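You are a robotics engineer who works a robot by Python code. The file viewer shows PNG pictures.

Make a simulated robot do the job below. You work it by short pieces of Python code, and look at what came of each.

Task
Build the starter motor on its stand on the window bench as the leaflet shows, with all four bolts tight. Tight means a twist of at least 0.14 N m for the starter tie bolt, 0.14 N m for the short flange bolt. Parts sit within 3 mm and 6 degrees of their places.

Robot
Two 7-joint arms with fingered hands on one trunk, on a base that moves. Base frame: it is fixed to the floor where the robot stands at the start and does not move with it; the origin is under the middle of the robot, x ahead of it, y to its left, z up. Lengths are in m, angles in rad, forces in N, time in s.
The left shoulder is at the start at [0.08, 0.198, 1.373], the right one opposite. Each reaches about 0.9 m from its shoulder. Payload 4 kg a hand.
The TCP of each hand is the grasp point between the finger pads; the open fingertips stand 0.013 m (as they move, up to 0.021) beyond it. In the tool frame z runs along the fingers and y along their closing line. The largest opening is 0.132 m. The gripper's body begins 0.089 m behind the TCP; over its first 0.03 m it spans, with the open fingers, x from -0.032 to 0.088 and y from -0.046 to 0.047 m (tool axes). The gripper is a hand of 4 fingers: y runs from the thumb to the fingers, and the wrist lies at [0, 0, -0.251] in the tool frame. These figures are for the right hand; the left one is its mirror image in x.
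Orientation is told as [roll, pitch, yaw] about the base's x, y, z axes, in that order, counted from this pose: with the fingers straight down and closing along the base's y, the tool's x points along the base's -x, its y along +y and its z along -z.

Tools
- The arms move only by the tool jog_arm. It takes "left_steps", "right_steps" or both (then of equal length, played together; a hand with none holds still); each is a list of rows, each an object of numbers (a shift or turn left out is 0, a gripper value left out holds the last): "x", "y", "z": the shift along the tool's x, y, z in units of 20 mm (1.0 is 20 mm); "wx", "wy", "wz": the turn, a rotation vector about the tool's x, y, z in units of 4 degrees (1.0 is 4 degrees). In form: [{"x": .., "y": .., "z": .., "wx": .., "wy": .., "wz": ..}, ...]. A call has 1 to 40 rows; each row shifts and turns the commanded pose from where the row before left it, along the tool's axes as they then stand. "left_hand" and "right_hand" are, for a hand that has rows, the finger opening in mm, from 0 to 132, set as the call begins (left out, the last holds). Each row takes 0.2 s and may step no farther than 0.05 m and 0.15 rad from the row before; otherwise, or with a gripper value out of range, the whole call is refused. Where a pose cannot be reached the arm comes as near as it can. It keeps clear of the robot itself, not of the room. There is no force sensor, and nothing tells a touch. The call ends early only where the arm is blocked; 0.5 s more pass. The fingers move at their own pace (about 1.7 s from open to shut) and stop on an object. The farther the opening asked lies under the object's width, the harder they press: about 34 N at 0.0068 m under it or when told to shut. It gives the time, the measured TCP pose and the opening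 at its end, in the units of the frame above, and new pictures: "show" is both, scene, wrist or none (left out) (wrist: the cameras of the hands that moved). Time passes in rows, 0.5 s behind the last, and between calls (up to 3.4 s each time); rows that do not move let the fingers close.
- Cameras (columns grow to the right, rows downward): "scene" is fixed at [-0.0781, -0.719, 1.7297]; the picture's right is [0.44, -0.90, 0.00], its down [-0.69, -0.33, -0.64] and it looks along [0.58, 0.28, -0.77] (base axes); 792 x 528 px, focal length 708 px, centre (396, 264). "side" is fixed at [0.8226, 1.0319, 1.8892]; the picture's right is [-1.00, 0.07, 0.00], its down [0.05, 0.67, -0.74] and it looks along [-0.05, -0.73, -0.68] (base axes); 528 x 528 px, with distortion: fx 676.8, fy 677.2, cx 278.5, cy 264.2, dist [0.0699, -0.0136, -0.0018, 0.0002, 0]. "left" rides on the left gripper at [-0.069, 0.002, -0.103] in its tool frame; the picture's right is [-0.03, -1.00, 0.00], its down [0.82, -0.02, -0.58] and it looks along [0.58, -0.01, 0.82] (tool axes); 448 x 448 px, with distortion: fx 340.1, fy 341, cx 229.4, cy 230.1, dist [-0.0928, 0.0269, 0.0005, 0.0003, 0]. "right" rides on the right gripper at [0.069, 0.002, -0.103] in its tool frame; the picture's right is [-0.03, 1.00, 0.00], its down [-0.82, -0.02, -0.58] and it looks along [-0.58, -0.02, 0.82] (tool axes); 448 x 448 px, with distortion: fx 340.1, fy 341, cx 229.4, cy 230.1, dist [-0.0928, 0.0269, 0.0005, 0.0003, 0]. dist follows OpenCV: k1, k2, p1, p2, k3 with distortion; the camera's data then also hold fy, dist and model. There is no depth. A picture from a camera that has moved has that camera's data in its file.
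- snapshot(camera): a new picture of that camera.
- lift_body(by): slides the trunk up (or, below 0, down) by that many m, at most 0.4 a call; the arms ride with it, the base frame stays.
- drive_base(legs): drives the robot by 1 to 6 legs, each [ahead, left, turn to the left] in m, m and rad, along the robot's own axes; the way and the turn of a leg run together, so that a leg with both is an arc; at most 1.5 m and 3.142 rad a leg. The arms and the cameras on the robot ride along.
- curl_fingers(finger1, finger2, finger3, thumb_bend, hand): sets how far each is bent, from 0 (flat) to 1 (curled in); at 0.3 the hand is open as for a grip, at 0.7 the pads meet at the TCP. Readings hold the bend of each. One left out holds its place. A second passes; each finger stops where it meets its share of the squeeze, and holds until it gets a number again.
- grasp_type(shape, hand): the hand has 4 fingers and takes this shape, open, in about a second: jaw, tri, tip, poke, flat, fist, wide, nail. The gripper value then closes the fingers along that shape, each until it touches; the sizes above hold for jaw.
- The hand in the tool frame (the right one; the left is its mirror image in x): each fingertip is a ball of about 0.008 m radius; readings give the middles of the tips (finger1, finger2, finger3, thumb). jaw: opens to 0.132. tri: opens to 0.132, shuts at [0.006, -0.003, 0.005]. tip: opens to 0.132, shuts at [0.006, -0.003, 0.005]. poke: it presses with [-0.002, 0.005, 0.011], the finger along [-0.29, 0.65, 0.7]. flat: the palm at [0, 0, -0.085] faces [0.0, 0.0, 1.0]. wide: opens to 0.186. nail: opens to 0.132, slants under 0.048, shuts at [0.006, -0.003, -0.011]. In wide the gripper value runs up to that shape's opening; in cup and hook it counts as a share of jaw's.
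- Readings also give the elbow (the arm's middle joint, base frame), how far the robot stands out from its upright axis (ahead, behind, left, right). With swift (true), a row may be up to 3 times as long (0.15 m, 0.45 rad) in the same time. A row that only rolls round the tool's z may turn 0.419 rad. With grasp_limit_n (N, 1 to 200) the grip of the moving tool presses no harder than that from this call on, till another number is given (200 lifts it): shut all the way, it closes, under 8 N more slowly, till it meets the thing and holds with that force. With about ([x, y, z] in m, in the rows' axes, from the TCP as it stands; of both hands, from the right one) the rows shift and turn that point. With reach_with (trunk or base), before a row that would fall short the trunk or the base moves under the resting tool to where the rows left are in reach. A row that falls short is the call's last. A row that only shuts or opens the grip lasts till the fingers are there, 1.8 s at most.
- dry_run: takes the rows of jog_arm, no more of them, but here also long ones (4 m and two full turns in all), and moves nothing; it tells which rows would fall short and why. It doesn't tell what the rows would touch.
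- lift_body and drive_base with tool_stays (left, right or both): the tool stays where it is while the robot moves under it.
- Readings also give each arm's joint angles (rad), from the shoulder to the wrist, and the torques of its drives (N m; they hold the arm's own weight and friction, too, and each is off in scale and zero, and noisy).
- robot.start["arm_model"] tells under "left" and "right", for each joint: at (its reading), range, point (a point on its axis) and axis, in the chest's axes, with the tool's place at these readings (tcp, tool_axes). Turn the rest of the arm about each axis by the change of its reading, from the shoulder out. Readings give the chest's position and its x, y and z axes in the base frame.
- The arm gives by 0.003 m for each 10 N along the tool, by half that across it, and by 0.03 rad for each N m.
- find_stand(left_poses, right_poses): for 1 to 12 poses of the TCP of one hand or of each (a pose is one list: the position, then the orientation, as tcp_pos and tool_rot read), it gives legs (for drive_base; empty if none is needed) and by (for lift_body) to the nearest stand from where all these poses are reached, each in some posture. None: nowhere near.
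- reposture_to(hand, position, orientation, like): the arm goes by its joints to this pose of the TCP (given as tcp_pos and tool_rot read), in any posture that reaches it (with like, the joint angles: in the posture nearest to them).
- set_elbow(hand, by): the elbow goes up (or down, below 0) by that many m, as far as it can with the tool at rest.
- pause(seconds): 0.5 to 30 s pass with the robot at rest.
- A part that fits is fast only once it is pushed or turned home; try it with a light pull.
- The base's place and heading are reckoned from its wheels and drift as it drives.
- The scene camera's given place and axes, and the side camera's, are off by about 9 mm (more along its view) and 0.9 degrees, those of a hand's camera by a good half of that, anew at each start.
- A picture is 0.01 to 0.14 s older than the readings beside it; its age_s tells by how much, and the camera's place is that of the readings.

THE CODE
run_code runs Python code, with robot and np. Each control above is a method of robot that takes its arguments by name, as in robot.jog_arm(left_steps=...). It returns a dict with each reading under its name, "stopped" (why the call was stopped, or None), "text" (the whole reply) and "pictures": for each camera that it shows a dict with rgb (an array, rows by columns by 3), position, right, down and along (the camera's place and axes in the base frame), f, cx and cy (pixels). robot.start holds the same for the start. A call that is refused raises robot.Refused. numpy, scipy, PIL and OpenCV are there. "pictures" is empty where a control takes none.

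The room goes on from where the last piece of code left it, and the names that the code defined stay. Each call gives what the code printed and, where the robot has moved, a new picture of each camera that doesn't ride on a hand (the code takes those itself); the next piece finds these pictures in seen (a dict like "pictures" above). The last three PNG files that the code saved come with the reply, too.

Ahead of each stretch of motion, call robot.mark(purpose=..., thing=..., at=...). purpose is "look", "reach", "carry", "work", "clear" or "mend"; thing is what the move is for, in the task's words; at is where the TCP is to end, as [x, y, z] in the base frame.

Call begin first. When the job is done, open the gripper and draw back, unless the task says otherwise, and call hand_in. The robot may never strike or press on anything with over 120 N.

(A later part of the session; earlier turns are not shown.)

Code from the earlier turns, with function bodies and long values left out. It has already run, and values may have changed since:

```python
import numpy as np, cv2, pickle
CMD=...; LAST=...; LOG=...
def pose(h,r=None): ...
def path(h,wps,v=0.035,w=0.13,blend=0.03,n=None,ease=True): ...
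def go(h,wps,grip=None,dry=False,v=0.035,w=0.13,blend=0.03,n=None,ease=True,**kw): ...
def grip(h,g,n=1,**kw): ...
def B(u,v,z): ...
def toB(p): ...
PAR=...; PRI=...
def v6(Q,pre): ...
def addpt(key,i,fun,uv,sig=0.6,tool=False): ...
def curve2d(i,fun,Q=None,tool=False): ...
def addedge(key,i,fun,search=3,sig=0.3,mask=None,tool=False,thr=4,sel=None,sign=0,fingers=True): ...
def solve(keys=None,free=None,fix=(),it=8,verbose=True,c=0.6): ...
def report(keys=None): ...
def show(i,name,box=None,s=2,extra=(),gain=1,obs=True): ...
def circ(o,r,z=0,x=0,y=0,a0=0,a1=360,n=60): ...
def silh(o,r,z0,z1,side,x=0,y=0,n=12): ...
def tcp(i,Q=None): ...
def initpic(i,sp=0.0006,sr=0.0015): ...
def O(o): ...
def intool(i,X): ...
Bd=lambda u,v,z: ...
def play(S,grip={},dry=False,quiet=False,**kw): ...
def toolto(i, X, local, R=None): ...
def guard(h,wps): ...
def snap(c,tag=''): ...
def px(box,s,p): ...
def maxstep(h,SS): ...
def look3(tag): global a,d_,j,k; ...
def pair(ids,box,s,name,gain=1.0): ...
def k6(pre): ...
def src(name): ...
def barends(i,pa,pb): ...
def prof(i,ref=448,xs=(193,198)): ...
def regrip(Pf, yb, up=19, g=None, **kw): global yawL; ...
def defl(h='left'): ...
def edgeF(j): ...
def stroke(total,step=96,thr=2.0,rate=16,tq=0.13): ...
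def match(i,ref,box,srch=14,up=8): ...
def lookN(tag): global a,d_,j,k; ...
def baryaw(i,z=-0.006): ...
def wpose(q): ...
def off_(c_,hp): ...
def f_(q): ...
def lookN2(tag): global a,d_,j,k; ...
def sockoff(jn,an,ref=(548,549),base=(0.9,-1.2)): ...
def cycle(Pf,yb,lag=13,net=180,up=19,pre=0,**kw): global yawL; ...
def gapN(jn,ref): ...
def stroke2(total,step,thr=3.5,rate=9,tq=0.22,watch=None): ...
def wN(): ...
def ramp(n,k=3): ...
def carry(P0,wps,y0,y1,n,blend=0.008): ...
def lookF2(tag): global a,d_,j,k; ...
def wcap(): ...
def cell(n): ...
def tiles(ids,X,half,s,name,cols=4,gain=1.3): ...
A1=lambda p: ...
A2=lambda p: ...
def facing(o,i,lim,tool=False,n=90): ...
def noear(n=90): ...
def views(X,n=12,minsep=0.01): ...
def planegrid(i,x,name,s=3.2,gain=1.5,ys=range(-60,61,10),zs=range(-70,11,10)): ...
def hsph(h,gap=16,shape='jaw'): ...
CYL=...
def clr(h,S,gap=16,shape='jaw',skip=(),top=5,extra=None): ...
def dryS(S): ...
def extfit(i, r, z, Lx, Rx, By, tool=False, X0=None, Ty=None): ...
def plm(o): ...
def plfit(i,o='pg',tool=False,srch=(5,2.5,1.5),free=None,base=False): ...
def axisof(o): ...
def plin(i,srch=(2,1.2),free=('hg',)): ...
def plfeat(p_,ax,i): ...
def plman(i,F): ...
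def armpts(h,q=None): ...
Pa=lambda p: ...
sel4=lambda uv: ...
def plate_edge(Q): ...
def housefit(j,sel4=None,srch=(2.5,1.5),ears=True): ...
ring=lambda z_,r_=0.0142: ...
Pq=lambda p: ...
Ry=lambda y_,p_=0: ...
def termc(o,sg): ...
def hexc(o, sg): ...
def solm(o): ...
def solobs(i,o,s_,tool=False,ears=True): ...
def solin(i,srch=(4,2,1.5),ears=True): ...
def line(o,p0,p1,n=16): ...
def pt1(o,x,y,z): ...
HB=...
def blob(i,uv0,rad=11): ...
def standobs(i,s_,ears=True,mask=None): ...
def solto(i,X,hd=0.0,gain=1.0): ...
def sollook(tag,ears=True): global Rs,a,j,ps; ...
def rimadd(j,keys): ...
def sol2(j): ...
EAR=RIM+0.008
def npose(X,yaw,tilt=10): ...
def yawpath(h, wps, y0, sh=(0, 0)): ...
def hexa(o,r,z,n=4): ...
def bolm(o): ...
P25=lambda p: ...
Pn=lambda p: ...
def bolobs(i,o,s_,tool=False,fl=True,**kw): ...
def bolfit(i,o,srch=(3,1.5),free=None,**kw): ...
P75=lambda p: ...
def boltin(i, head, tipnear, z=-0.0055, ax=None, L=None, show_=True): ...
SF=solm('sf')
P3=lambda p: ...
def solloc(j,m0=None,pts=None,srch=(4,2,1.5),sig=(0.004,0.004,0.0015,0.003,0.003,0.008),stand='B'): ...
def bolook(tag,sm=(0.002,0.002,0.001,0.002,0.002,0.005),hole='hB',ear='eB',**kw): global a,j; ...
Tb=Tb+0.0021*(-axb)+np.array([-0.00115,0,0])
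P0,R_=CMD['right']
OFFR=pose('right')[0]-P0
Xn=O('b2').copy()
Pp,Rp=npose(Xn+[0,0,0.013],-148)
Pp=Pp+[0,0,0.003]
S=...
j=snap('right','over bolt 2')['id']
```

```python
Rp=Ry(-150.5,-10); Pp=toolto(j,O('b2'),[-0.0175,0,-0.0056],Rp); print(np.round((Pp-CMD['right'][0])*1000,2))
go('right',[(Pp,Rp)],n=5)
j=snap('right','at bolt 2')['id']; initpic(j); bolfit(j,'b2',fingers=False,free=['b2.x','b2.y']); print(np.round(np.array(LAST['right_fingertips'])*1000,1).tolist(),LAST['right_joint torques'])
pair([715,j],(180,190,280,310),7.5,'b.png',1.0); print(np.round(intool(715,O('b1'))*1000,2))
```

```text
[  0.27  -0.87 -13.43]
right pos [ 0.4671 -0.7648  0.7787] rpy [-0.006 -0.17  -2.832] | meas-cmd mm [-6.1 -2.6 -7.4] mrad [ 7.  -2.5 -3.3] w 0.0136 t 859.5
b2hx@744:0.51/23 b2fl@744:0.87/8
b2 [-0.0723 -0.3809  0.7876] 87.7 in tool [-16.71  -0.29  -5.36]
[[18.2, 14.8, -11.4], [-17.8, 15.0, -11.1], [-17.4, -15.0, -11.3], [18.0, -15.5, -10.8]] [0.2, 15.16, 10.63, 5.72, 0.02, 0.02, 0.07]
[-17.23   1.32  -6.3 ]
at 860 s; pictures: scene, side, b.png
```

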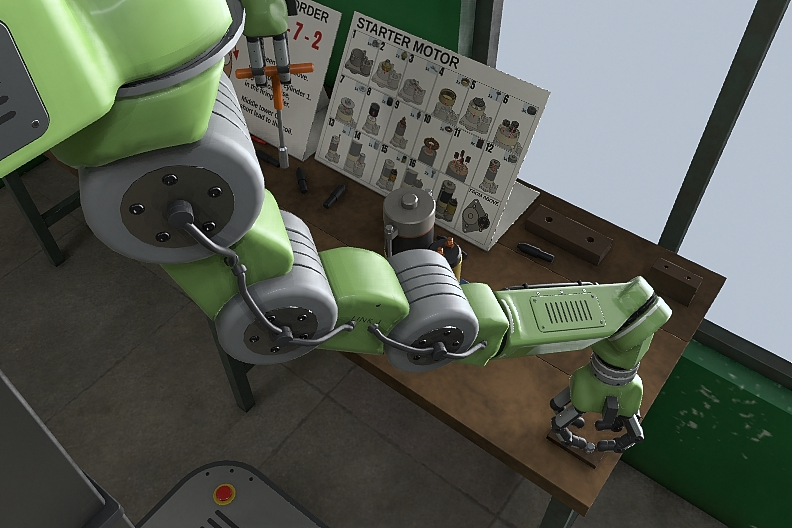

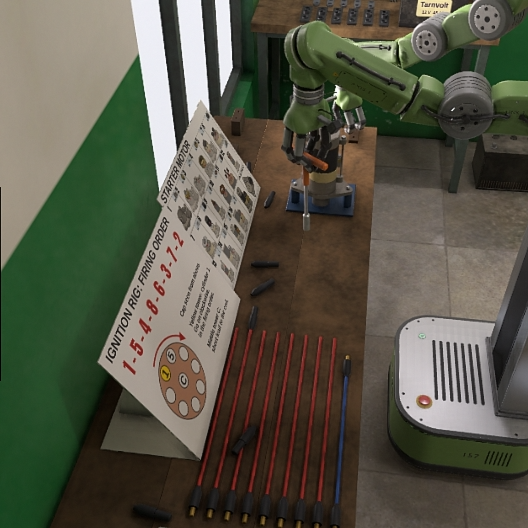

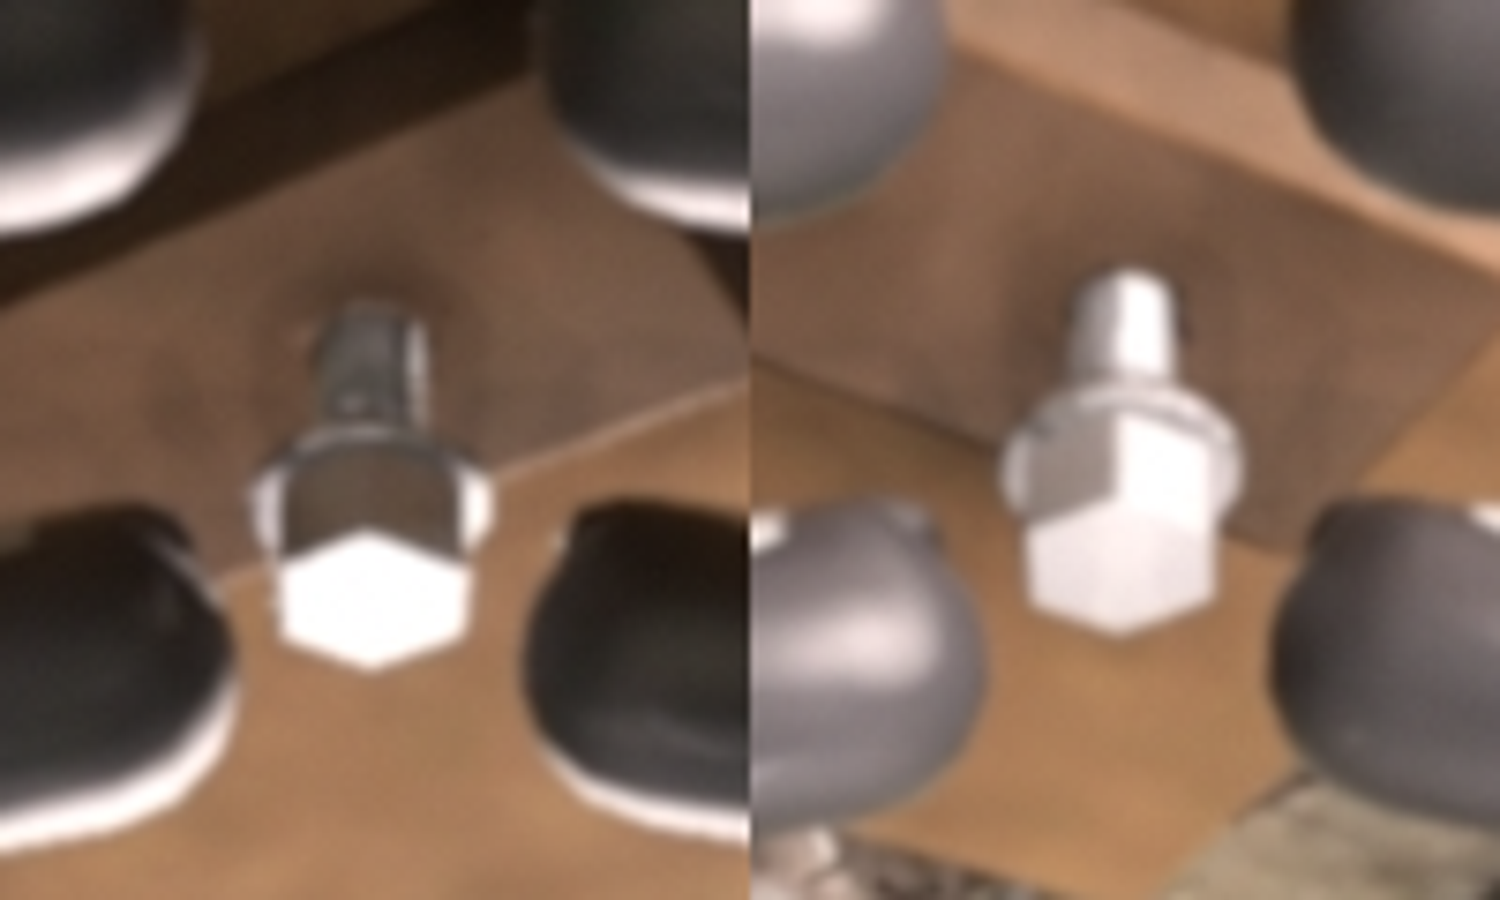

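```python
P0,R_=CMD['right']; P1=P0+R_@np.array([0.0012,-0.0003,0.0007])
play({'right':[(P1,R_)]*2},quiet=True); jp=snap('right','at bolt 2b')['id']; initpic(jp)
grip('right',0,grasp_limit_n=4)
j=snap('right','pinched bolt 2')['id']; initpic(j); print(LAST['right_grip_width'],LAST['right_joint torques'],np.round(intool(j,O('b2'))*1000,2))
pair([716,jp,j],(190,180,270,300),6.5,'a.png',1.0)
```

```text
right pos [ 0.4685 -0.764   0.7788] rpy [-0.007 -0.171 -2.831] | meas-cmd mm [-5.7 -2.5 -6.4] mrad [ 7.6 -1.3 -2.4] w 0.0016 t 861.1
tips [[17.9, 5.6, -12.6], [-17.8, 10.0, -10.3], [-17.7, -10.3, -11.0], [18.1, -6.9, -11.8]] [0.76, 0.73, 0.73, 0.86]
0.0016 [0.13, 14.78, 9.58, 5.35, 0.06, -0.02, 0.08] [-18.12   0.89  -5.85]
at 861 s; pictures: scene, side, a.png
```

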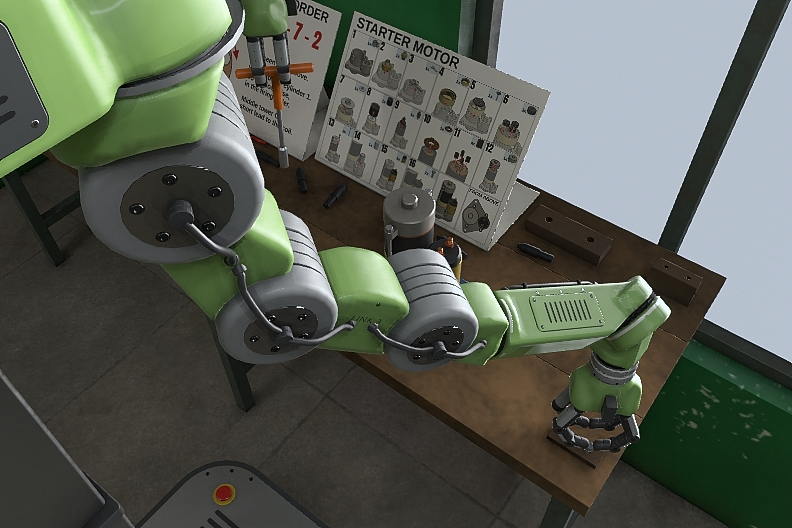

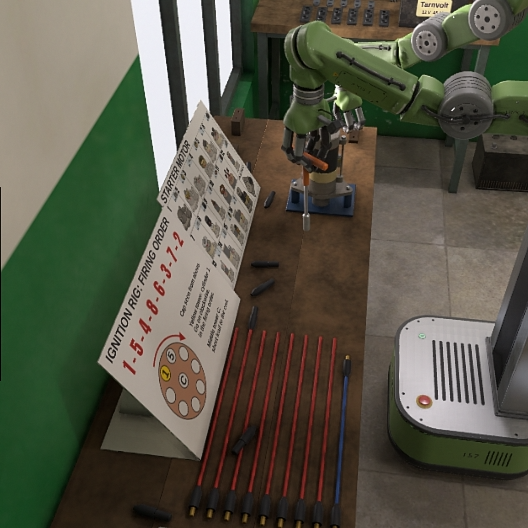

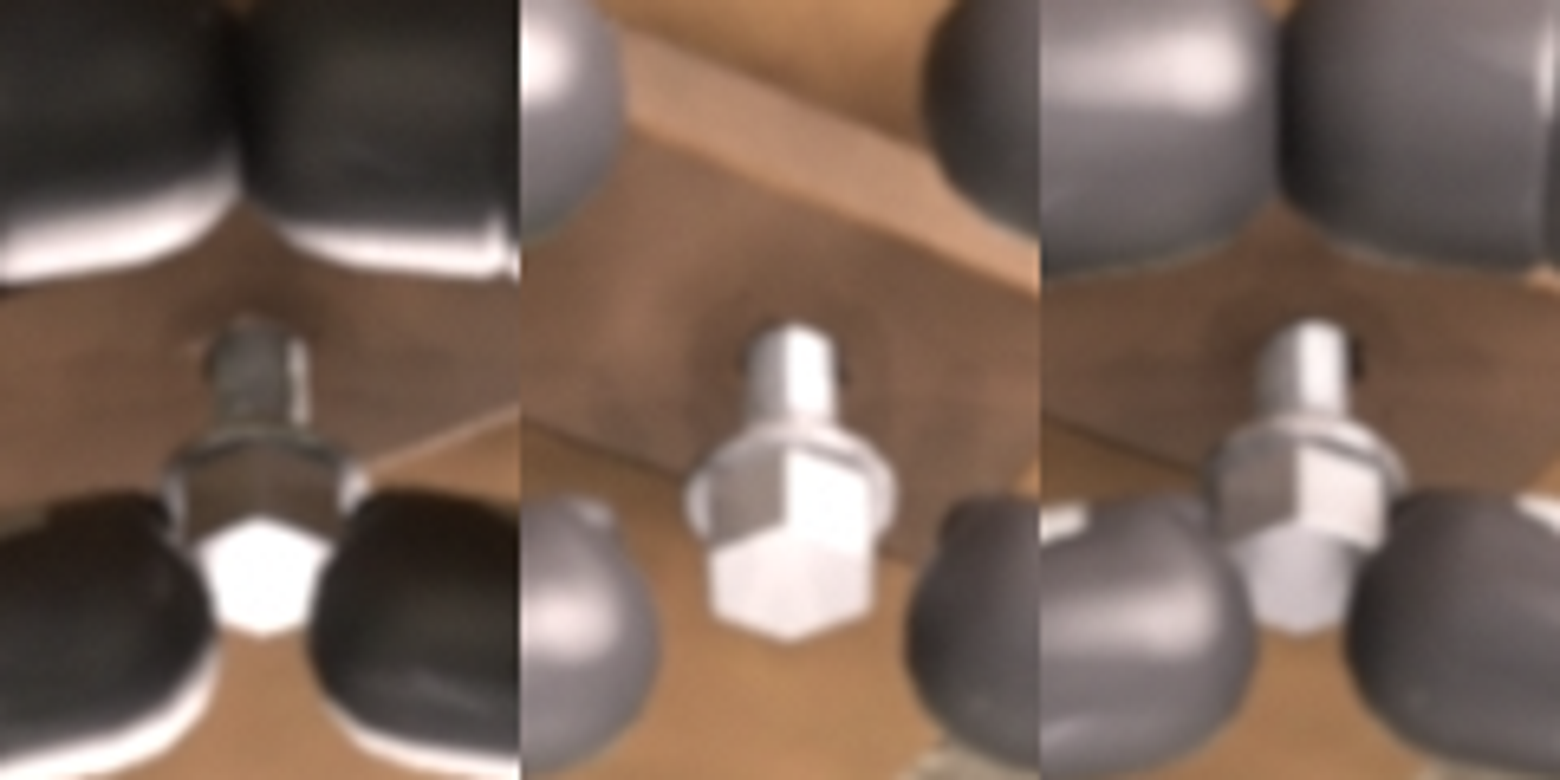

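```python
P0,R_=CMD['right']; robot.mark(purpose='carry',thing='short flange bolt',at=npose(B(0.037,-0.068,EAR+0.01),-191)[0].tolist())
play({'right':[(P0+[0,0,z_],R_) for z_ in (0.0015,0.0035,0.006,0.009,0.013,0.018,0.023,0.026)]})
jp=j; j=snap('right','bolt 2 free')['id']; initpic(j); print(np.round(np.array(LAST['right_fingertips'])*1000,1).tolist(),match(j,jp,(221,245,240,280),8))
pair([718,j],(205,200,255,290),12,'a.png',1.0)
tp,tR=tcp(jp); up_t=tR.T@[0,0,1.]; print(up_t)
```

```text
right pos [ 0.468  -0.7624  0.8035] rpy [-0.005 -0.172 -2.831] | meas-cmd mm [-6.2 -0.9 -7.7] mrad [ 5.5 -0.9 -2.1] w 0.0015 t 863.5
[[17.9, 5.6, -12.6], [-18.0, 10.1, -10.0], [-17.7, -10.3, -11.0], [17.6, -7.1, -12.4]] (-0.25, 0.0, 0.98)
[-0.1695 -0.0071 -0.9855]
at 863 s; pictures: scene, side, a.png
```

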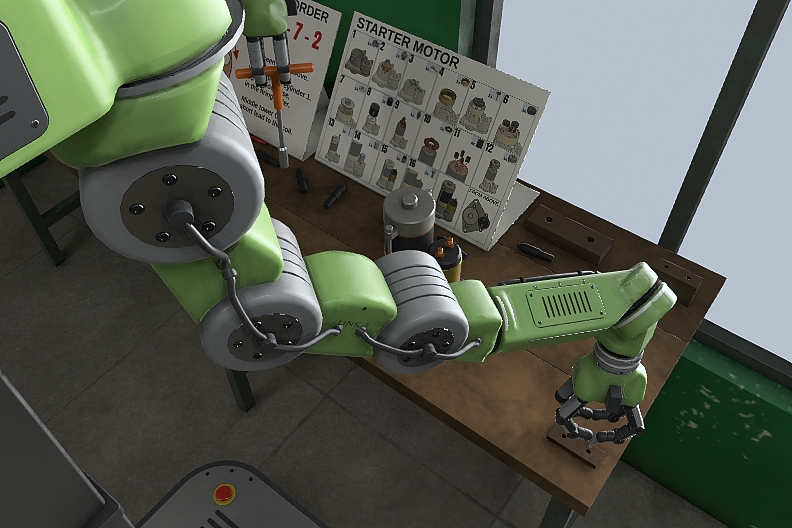

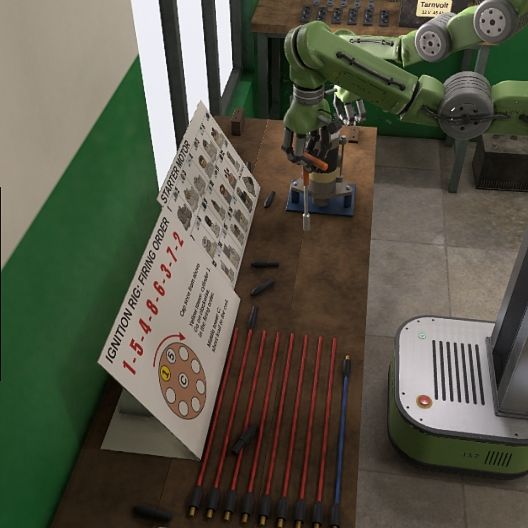

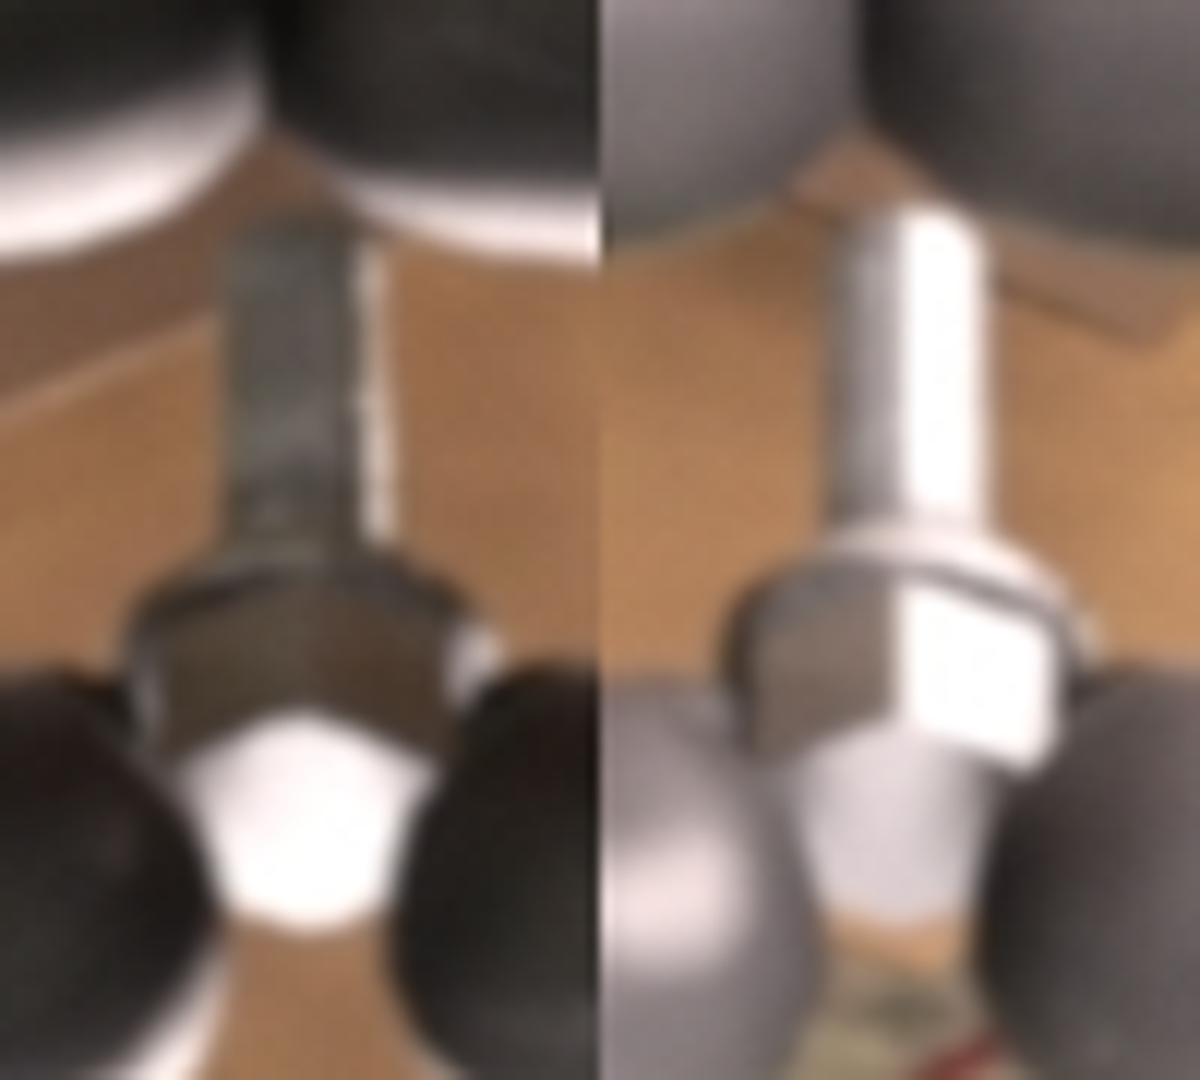

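```python
P12=lambda p:px((205,200),12,p)
H1,T1,a1=boltin(718,P12((308,820)),P12((303,212)),ax=up_t); H2,T2,a2=boltin(j,P12((300,820)),P12((309,204)),ax=up_t)
Tb1=Tb.copy(); Tb=Tb1+[0,0.0007,0]+(T2-T1); print(Tb1*1000,Tb*1000); jb=j
RF=Ry(-191,-10); P0,R_=CMD['right']; OFFR=pose('right')[0]-P0; OFFF=np.array([-0.0045,-0.0015,-0.007])
PFH=B(0.037+0.005,-0.068-0.001,EAR+0.011)-RF@Tb-OFFF
S=path('right',[(P0+Bd(35,60,55),Ry(-160,-10)),(PFH+Bd(8,-85,6),Ry(-186,-10)),(PFH+Bd(3,-14,2),RF),(PFH,RF)],v=0.026,blend=0.035)
CYL.pop('b2',None); BTX=np.array([list(Tb)+[0.003]])
print(len(S),maxstep('right',S)); clr('right',[(P+OFFF,R_) for P,R_ in S],gap=3,shape='nail',extra=BTX); guard('right',S[::3]); r=dryS({'right':S})
print({k_:round(PAR[k_],4) for k_ in PAR if k_.startswith('H.s')})
```

```text
head [-17.91   0.2   -5.5 ] tip [-13.48   0.14  20.2 ] L 26.08 axis deg [-9.76  0.13]
head [-17.9   -0.06  -5.5 ] tip [-13.41   0.37  20.62] L 26.51 axis deg [-9.76 -0.93]
[-14.3762  -0.4794  22.5006] [-14.3008   0.4462  22.9211]
18 [np.float64(0.025638511969723426), np.float64(0.06302691356314499)]
right clear: [('hsF', 8.0, 17, [-14, 0, 23]), ('sol', 8.7, 17, [-18, 10, -11]), ('tieF', 10.6, 17, [-18, -51, -43]), ('earF', 10.8, 17, [-18, -51, -43]), ('yoke', 13.2, 17, [-18, -51, -43])]
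guard (r,dz,margin) [(0.447, -0.601, 0.176), (0.444, -0.573, 0.163), (0.447, -0.539, 0.153), (0.462, -0.519, 0.153), (0.479, -0.503, 0.16), (0.475, -0.505, 0.167)]
every row is in reach
{'H.sAu': np.float64(0.0701), 'H.sAv': np.float64(-0.0801), 'H.sBu': np.float64(-0.0702), 'H.sBv': np.float64(-0.0805), 'H.sz': np.float64(-0.0923), 'H.sr': 0.0046}
at 863 s; pictures: scene, side
```

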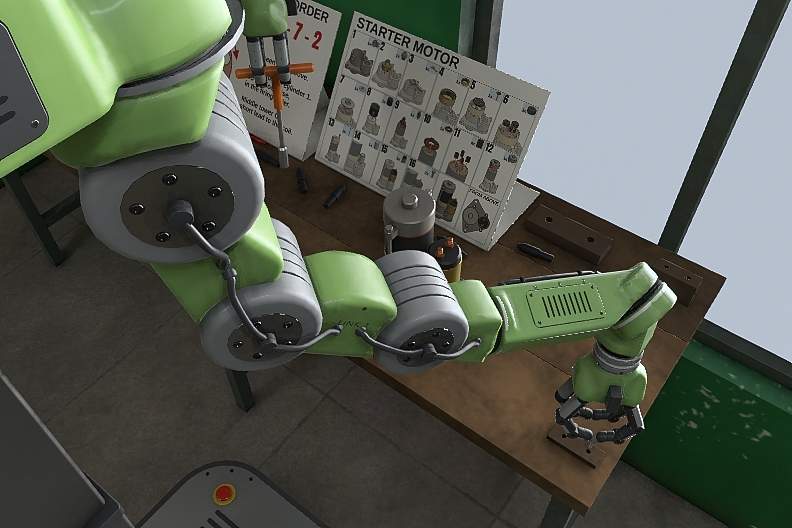

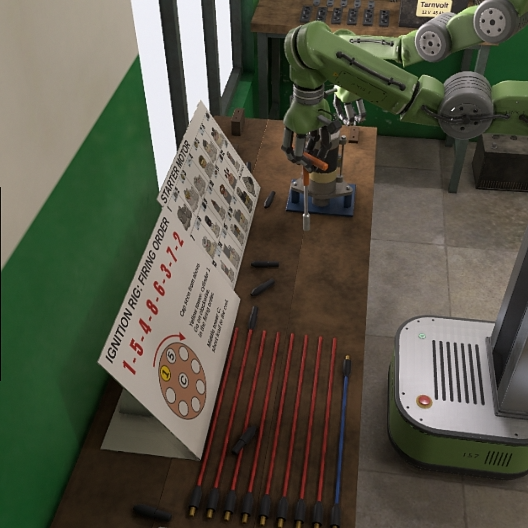

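```python
PFH=B(0.037+0.012,-0.068-0.013,EAR+0.010)-RF@Tb-OFFF
S=path('right',[(P0+Bd(35,60,55),Ry(-160,-10)),(PFH+Bd(5,-75,6),Ry(-186,-10)),(PFH+Bd(2,-14,2),RF),(PFH,RF)],v=0.026,blend=0.035)
r=play({'right':S})
j=snap('right','bolt 2 near ear')['id']; initpic(j); a=snap('scene')['id']; print(LAST['right_joint angles'],np.round(np.array(LAST['right_fingertips'])*1000,1).tolist(),match(j,jb,(221,245,240,280),8))
print(np.round(armpts('right')[3:],3))
show(j,'a.png',(0,0,448,448),3,extra=[SF[k_] for k_ in ('hA','eA','base','top','tA','tB')]+[HB['pe'],pt1('H','H.sAu','H.sAv','H.sz')],gain=1.2,obs=False)
```

```text
right pos [ 0.6503 -0.5083  0.9022] rpy [-0.002 -0.178  2.746] | meas-cmd mm [-3.6 -2.3 -5.1] mrad [ 3.2  2.4 -0.9] w 0.0015 t 868.1
[0.0, 0.307, 0.902, 0.227, 0.679, -1.963, 2.402] [[17.9, 5.6, -12.6], [-18.0, 10.1, -10.0], [-17.7, -10.3, -11.0], [17.6, -7.1, -12.4]] (-4.375, -8.0, 0.64)
[[-0.19  -0.093  1.228]
 [-0.098 -0.094  1.179]
 [ 0.108 -0.094  1.151]
 [ 0.096 -0.092  1.082]]
at 868 s; pictures: scene, side, a.png
```

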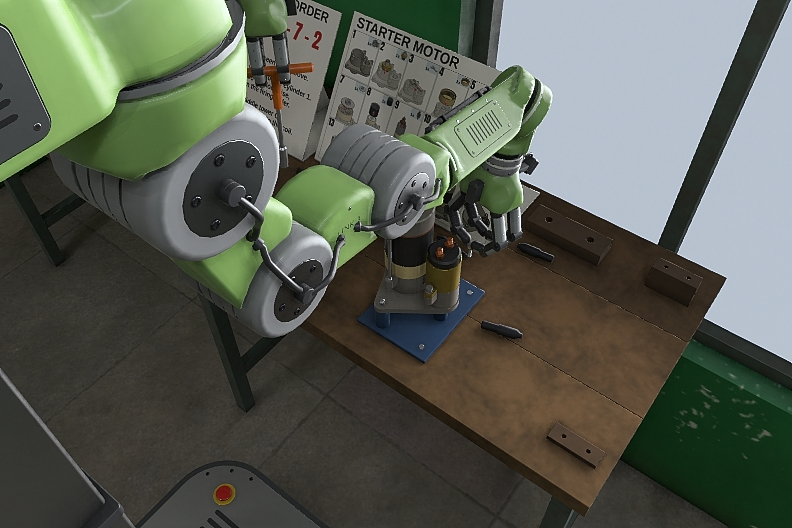

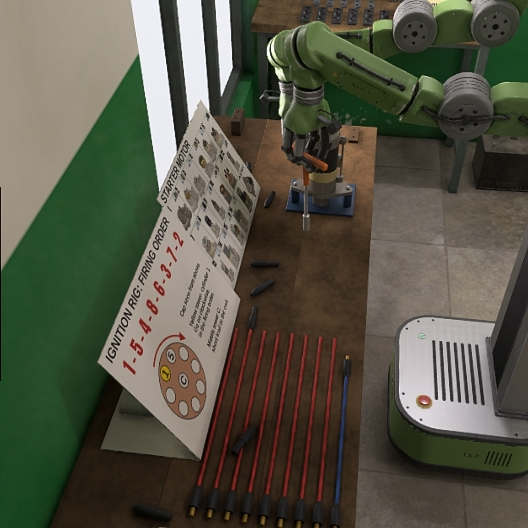

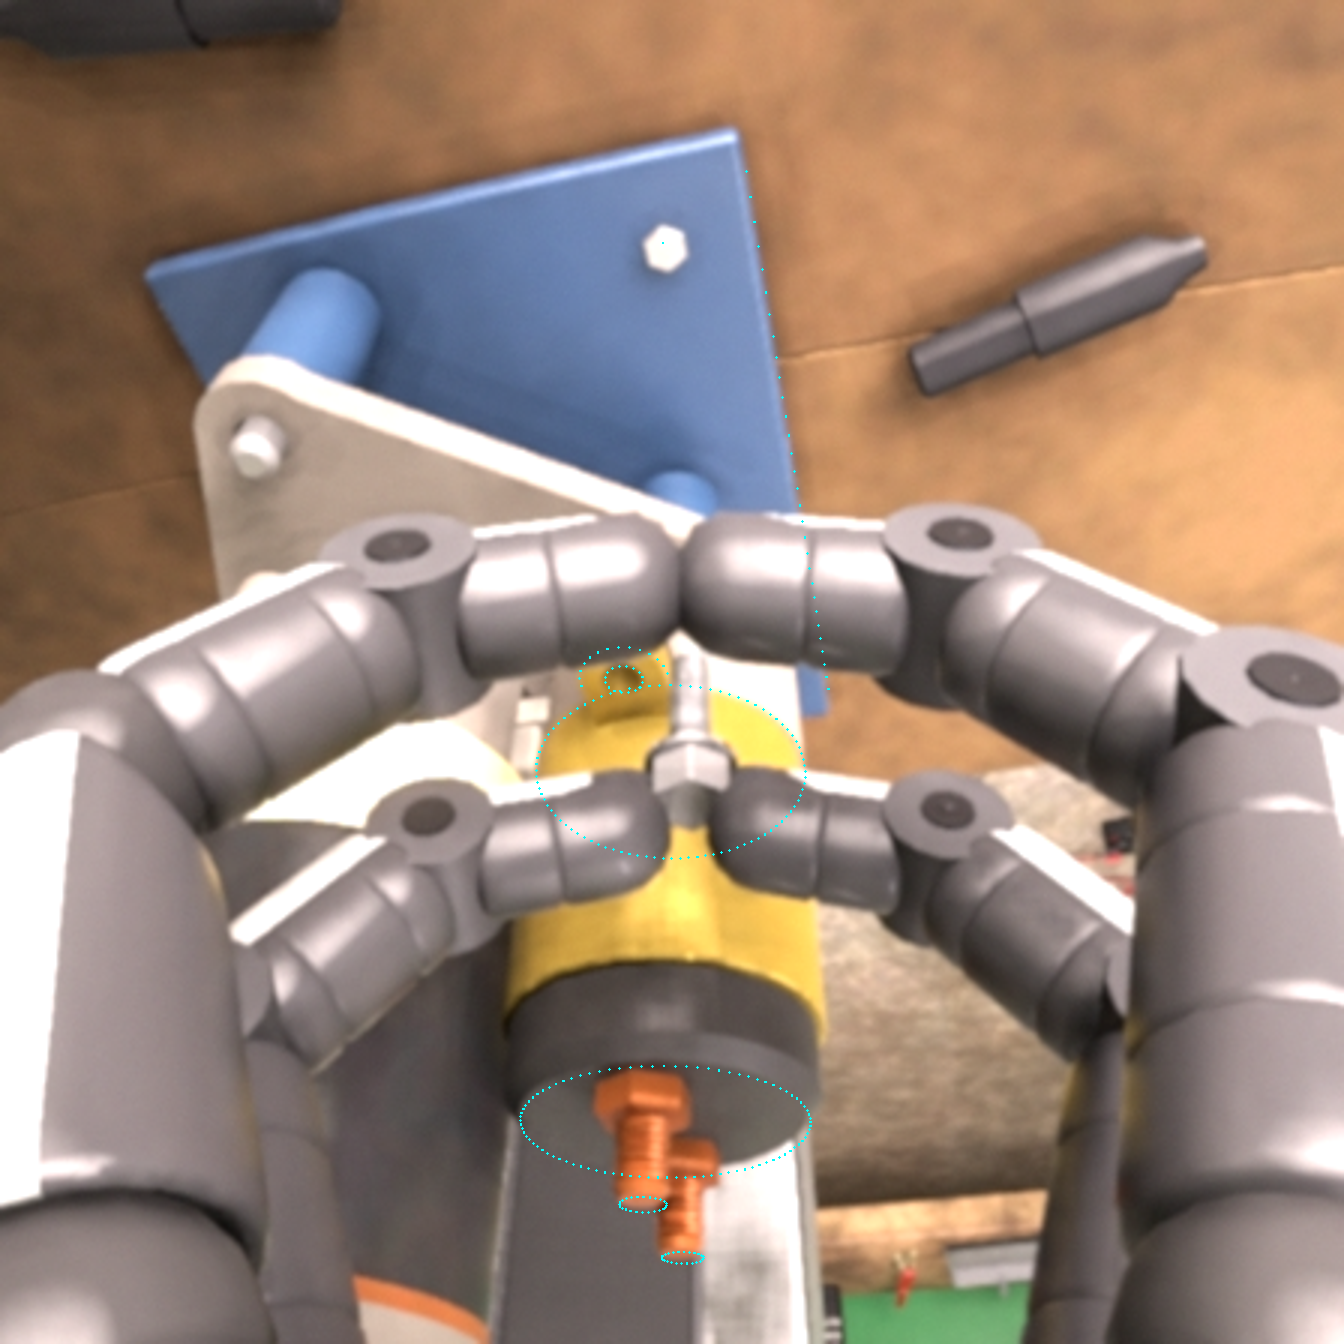

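```python
def solloc2(j,m0=None,srch=(4,2,1.5),sig=(0.004,0.004,0.0015,0.003,0.003,0.008),hole=False,pts=None):
    initpic(j); m0=np.zeros(6) if m0 is None else m0
    for n_,s_,m_ in zip(k6('p%d'%j),sig,m0): PRI[n_]=(m_,s_); PAR[n_]=m_
    for s_ in srch:
        keys=[]
        f=pt1('H','H.sAu','H.sAv','H.sz'); u0=curve2d(j,f)[0]; addpt('sbA',j,f,[blob(j,blob(j,u0))],sig=0.3); keys.append(('sbA',j))
        addedge('hbpe',j,HB['pe'],search=s_,thr=2,sel=lambda uv:uv[:,1]<165); keys.append(('hbpe',j))
        addedge('sfy1',j,circ('sf',0.0258,0.0566,n=90),search=s_,thr=2,sel=facing('sf',j,60),fingers=False); keys+=[('sfy1',j)]
        for sd in (1,-1):
            addedge('sfs%d'%sd,j,silh('sf',0.027,0.002,0.055,sd,n=28),search=s_,thr=2,fingers=False,sel=lambda uv:((uv[:,1]>240)&(uv[:,1]<255))|(uv[:,1]>310)); keys.append(('sfs%d'%sd,j))
        if hole: addedge('sfhA',j,SF['hA'],search=min(s_,2),thr=2,fingers=False); keys.append(('sfhA',j))
        solve(keys,free=['p%d'%j],verbose=False)
    report(keys); print('corr',np.round(v6(PAR,'p%d'%j)*1000,1))
solloc2(j); tp,tR=tcp(j); print('tip at',toB(tp+tR@Tb))
show(j,'a.png',(160,200,290,420),6,extra=[SF[k_] for k_ in ('hA','eA','top','tA','tB')],gain=1.0)
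show(j,'b.png',(185,205,255,285),14,extra=[SF[k_] for k_ in ('hA','eA')],gain=0.9,obs=False)
```

```text
sbA@748:0.44/2 hbpe@748:0.10/16 sfy1@748:0.42/30 sfs1@748:0.72/8 sfs-1@748:0.25/8
corr [ 2.1 -1.2  3.   3.4 -0.8  2.6]
tip at [ 0.0516 -0.0829  0.8848]
at 868 s; pictures: a.png, b.png
```

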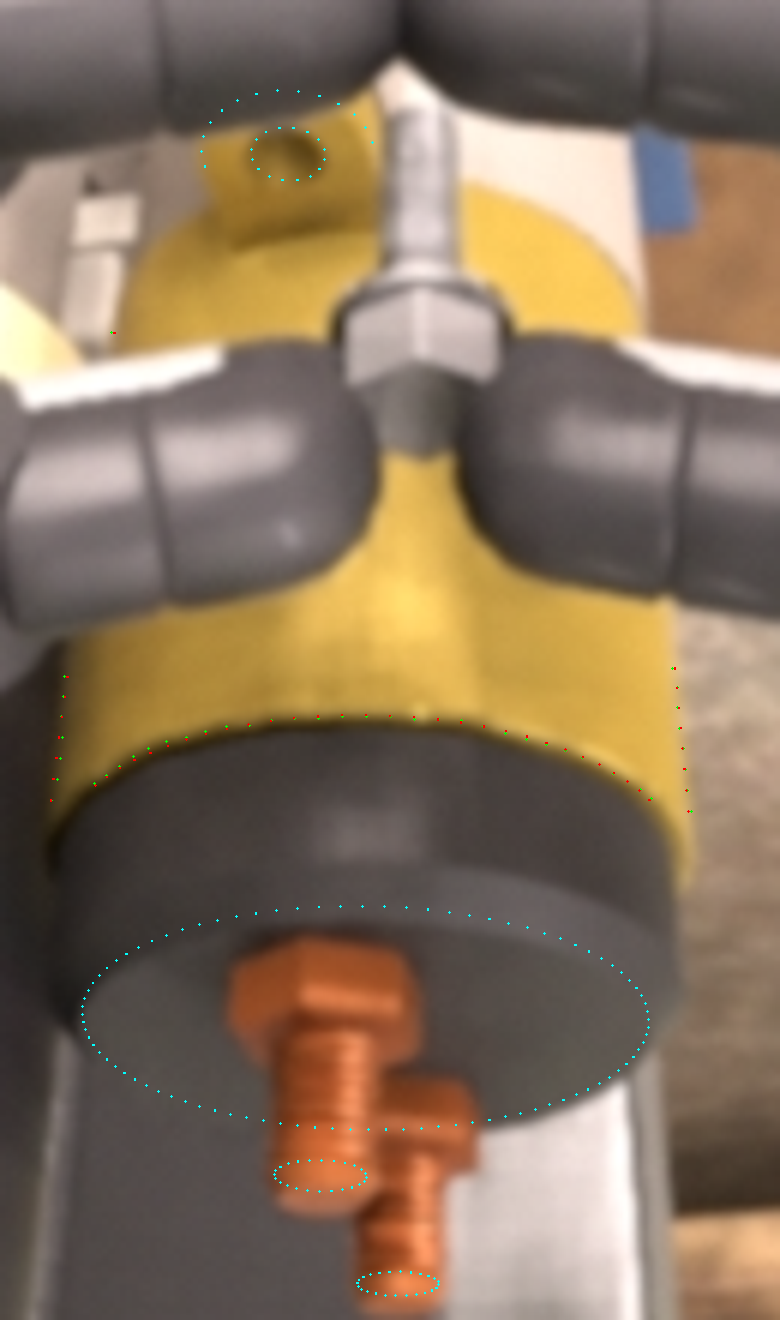

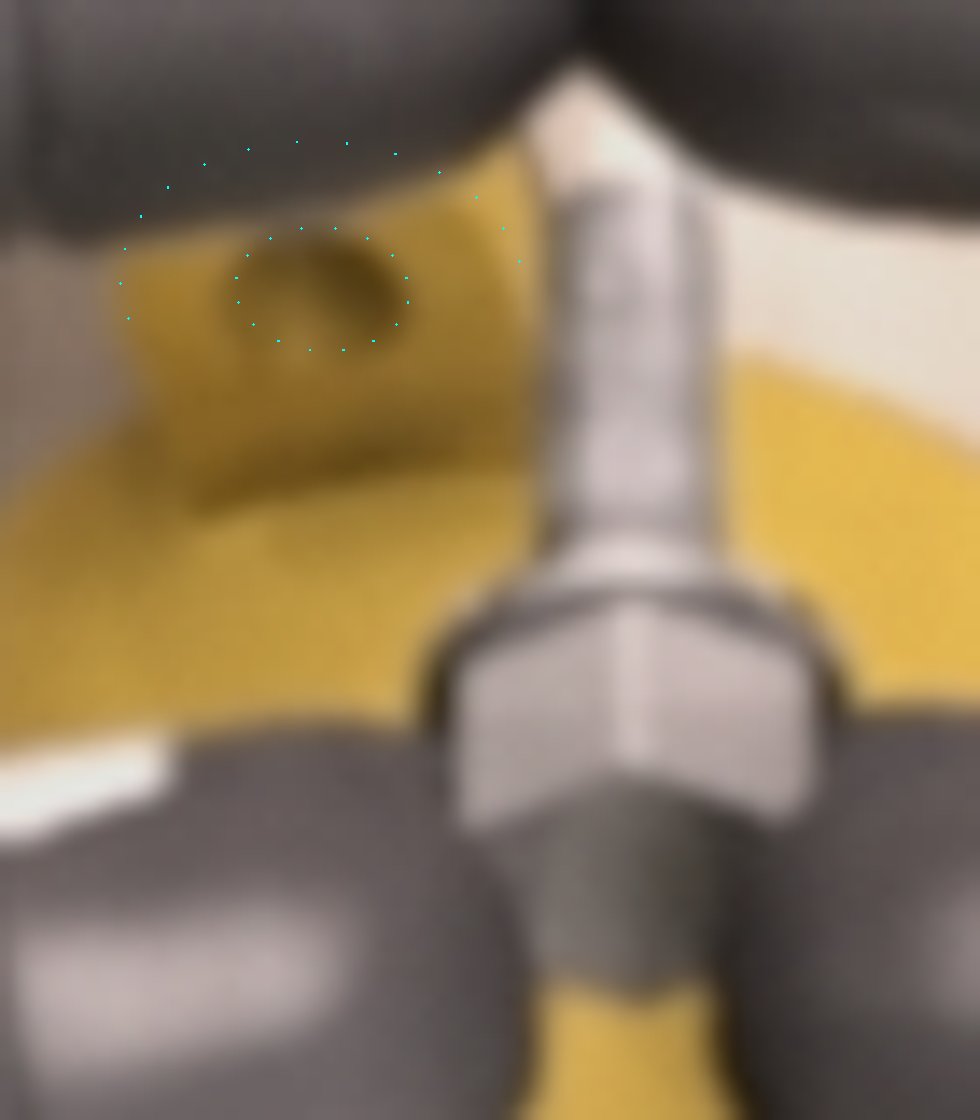

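```python
src('solm'); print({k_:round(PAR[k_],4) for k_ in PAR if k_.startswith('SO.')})
EX=[SF[k_] for k_ in ('top','tA','tB')]+[circ('sf',0.0258,0.0566,n=90),circ('sf',0.0258,0.0675,n=90)]
show(719,'a.png',(160,290,290,430),8,extra=EX,gain=1.8,obs=False); show(j,'b.png',(160,290,290,430),8,extra=EX,gain=1.3,obs=False)
for i in (719,721,725,727,735,741): print(i,np.round(v6(PAR,'p%d'%i)*1000,1))
```

```text
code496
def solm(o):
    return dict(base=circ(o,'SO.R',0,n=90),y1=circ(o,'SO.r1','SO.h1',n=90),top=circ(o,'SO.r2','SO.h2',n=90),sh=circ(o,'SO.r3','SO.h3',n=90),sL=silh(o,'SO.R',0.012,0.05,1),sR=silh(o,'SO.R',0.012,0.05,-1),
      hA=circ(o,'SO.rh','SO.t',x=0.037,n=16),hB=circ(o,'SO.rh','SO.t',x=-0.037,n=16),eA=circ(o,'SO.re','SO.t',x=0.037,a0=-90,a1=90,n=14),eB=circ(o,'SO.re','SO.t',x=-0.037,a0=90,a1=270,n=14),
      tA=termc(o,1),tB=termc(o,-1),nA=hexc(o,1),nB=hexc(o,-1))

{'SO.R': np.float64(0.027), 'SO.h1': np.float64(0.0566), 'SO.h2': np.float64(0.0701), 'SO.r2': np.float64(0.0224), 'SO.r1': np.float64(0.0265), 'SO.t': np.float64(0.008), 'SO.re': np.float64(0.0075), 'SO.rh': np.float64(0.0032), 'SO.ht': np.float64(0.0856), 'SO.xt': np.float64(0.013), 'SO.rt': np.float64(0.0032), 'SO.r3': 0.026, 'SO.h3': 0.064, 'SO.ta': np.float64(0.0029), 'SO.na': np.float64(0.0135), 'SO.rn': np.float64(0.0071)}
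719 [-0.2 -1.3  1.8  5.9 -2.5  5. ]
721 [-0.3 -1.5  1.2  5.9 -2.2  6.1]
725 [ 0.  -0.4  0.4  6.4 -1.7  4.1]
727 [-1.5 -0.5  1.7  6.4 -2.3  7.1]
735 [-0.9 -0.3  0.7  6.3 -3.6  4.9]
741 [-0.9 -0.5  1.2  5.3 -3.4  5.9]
at 868 s; pictures: a.png, b.png
```

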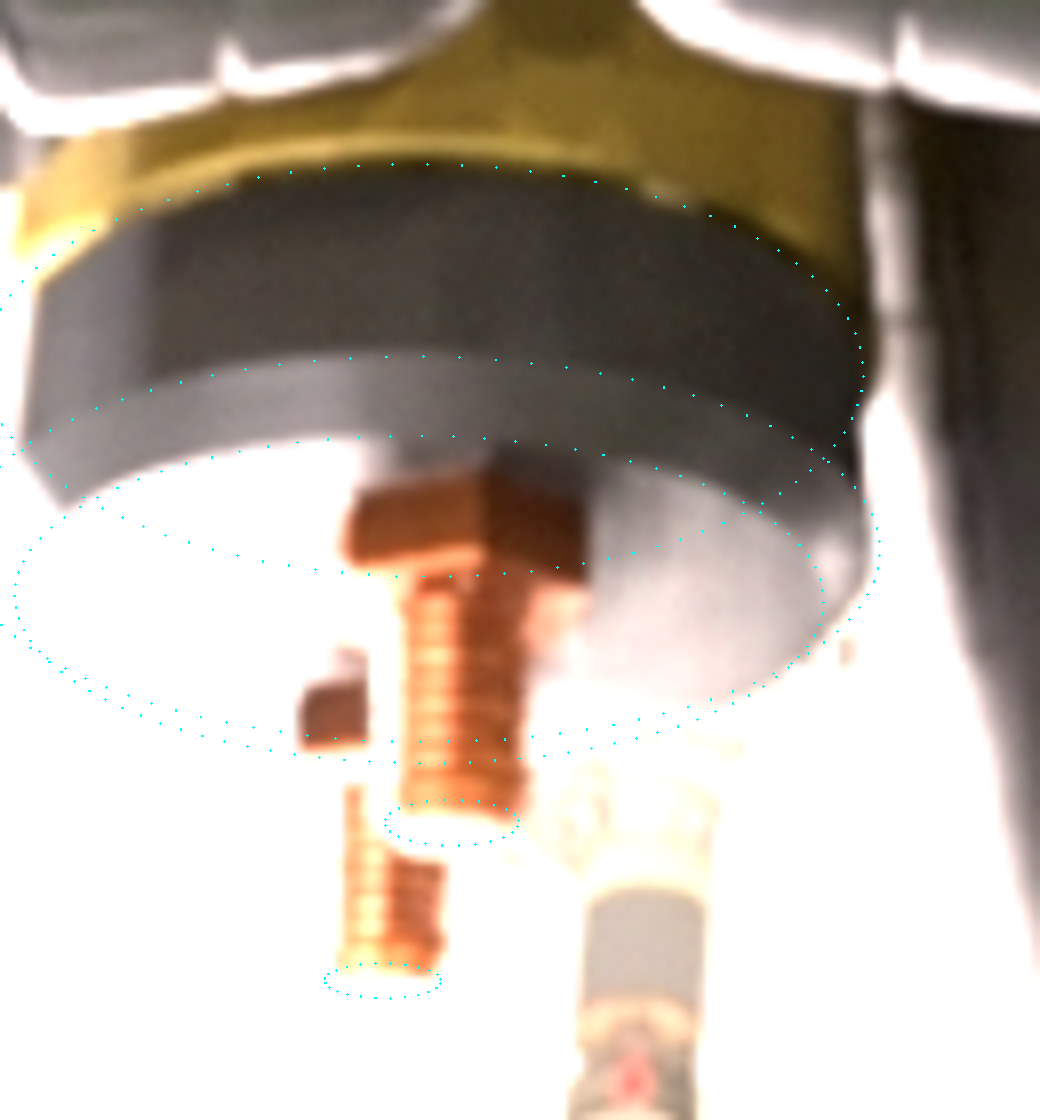

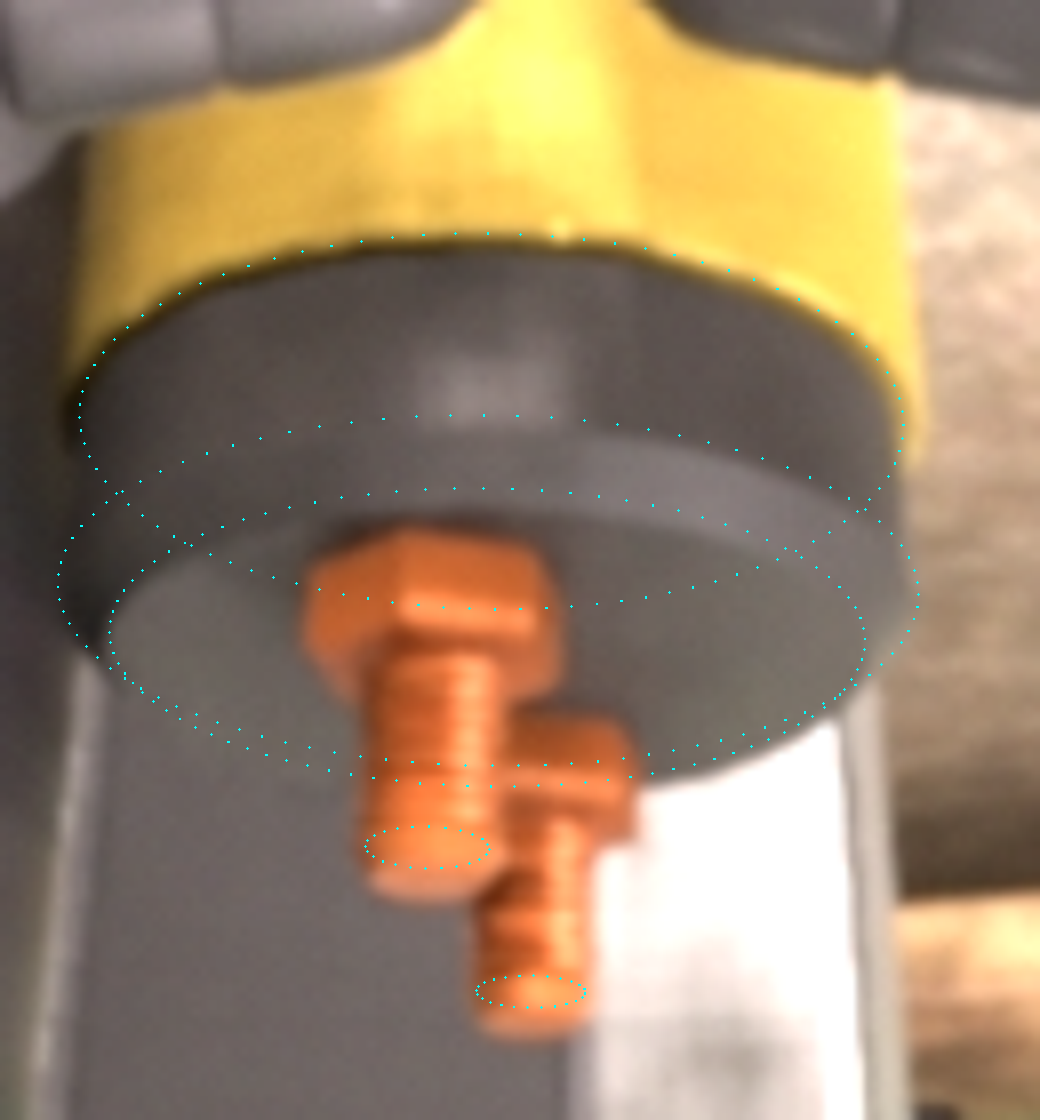

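```python
def solloc2(j,m0=None,srch=(4,2,1.5),sig=(0.004,0.004,0.0015,0.003,0.003,0.008),hole=False,pts=None):
    initpic(j); m0=np.zeros(6) if m0 is None else m0
    for n_,s_,m_ in zip(k6('p%d'%j),sig,m0): PRI[n_]=(m_,s_); PAR[n_]=m_
    base=[]
    if pts:
        for nm,(f,uv) in pts.items(): addpt(nm,j,f,[uv],sig=0.7); base.append((nm,j))
        solve(base,free=['p%d'%j],verbose=False)
    for s_ in srch:
        keys=list(base)
        f=pt1('H','H.sAu','H.sAv','H.sz'); u0=curve2d(j,f)[0]; addpt('sbA',j,f,[blob(j,blob(j,u0))],sig=0.3); keys.append(('sbA',j))
        addedge('hbpe',j,HB['pe'],search=s_,thr=2,sel=lambda uv:uv[:,1]<165); keys.append(('hbpe',j))
        addedge('sftop',j,SF['top'],search=s_,thr=1,sel=facing('sf',j,60),fingers=False); keys+=[('sftop',j)]
        addedge('sfsh',j,circ('sf',0.0258,0.0674,n=90),search=s_,thr=1,sel=facing('sf',j,60),fingers=False); keys+=[('sfsh',j)]
        for sd in (1,-1):
            addedge('sfs%d'%sd,j,silh('sf',0.027,0.002,0.055,sd,n=28),search=s_,thr=2,fingers=False,sel=lambda uv:((uv[:,1]>244)&(uv[:,1]<255))|(uv[:,1]>310)); keys.append(('sfs%d'%sd,j))
        if hole: addedge('sfhA',j,SF['hA'],search=min(s_,1.5),thr=2,fingers=False); keys.append(('sfhA',j))
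        solve(keys,free=['p%d'%j],verbose=False)
    report(keys); print('corr',np.round(v6(PAR,'p%d'%j)*1000,1))
P8=lambda p:px((160,290),8,p)
solloc2(j,srch=(2,1.5,1.5),hole=True,pts=dict(tN=(pt1('sf',0.013,0,'SO.ht'),P8((432,874))),tF=(pt1('sf',-0.013,0,'SO.ht'),P8((535,1016))),hc=(pt1('sf',0.037,0,0.008),px((185,205),14,(314,297)))))
tp,tR=tcp(j); print('tip at',toB(tp+tR@Tb))
show(j,'a.png',(160,290,290,430),8,extra=EX,gain=1.3)
show(j,'b.png',(185,205,255,285),14,extra=[SF[k_] for k_ in ('hA','eA','base')]+[circ('sf',0.027,0.008,a0=-16,a1=16,n=10),(Tb+0.003*np.array([[np.cos(t)*0.985,np.sin(t),-0.17*np.cos(t)] for t in np.linspace(0,6.28,20)]),True)],gain=0.9,obs=False)
```

```text
tN@748:0.82/2 tF@748:0.68/2 hc@748:0.57/2 sbA@748:0.78/2 hbpe@748:0.12/16 sftop@748:0.32/28 sfsh@748:0.48/22 sfs1@748:0.86/9 sfs-1@748:0.35/8 sfhA@748:0.40/16
corr [ 1.5 -1.   1.7  2.5 -1.   0.9]
tip at [ 0.0509 -0.0828  0.8834]
at 868 s; pictures: a.png, b.png
```

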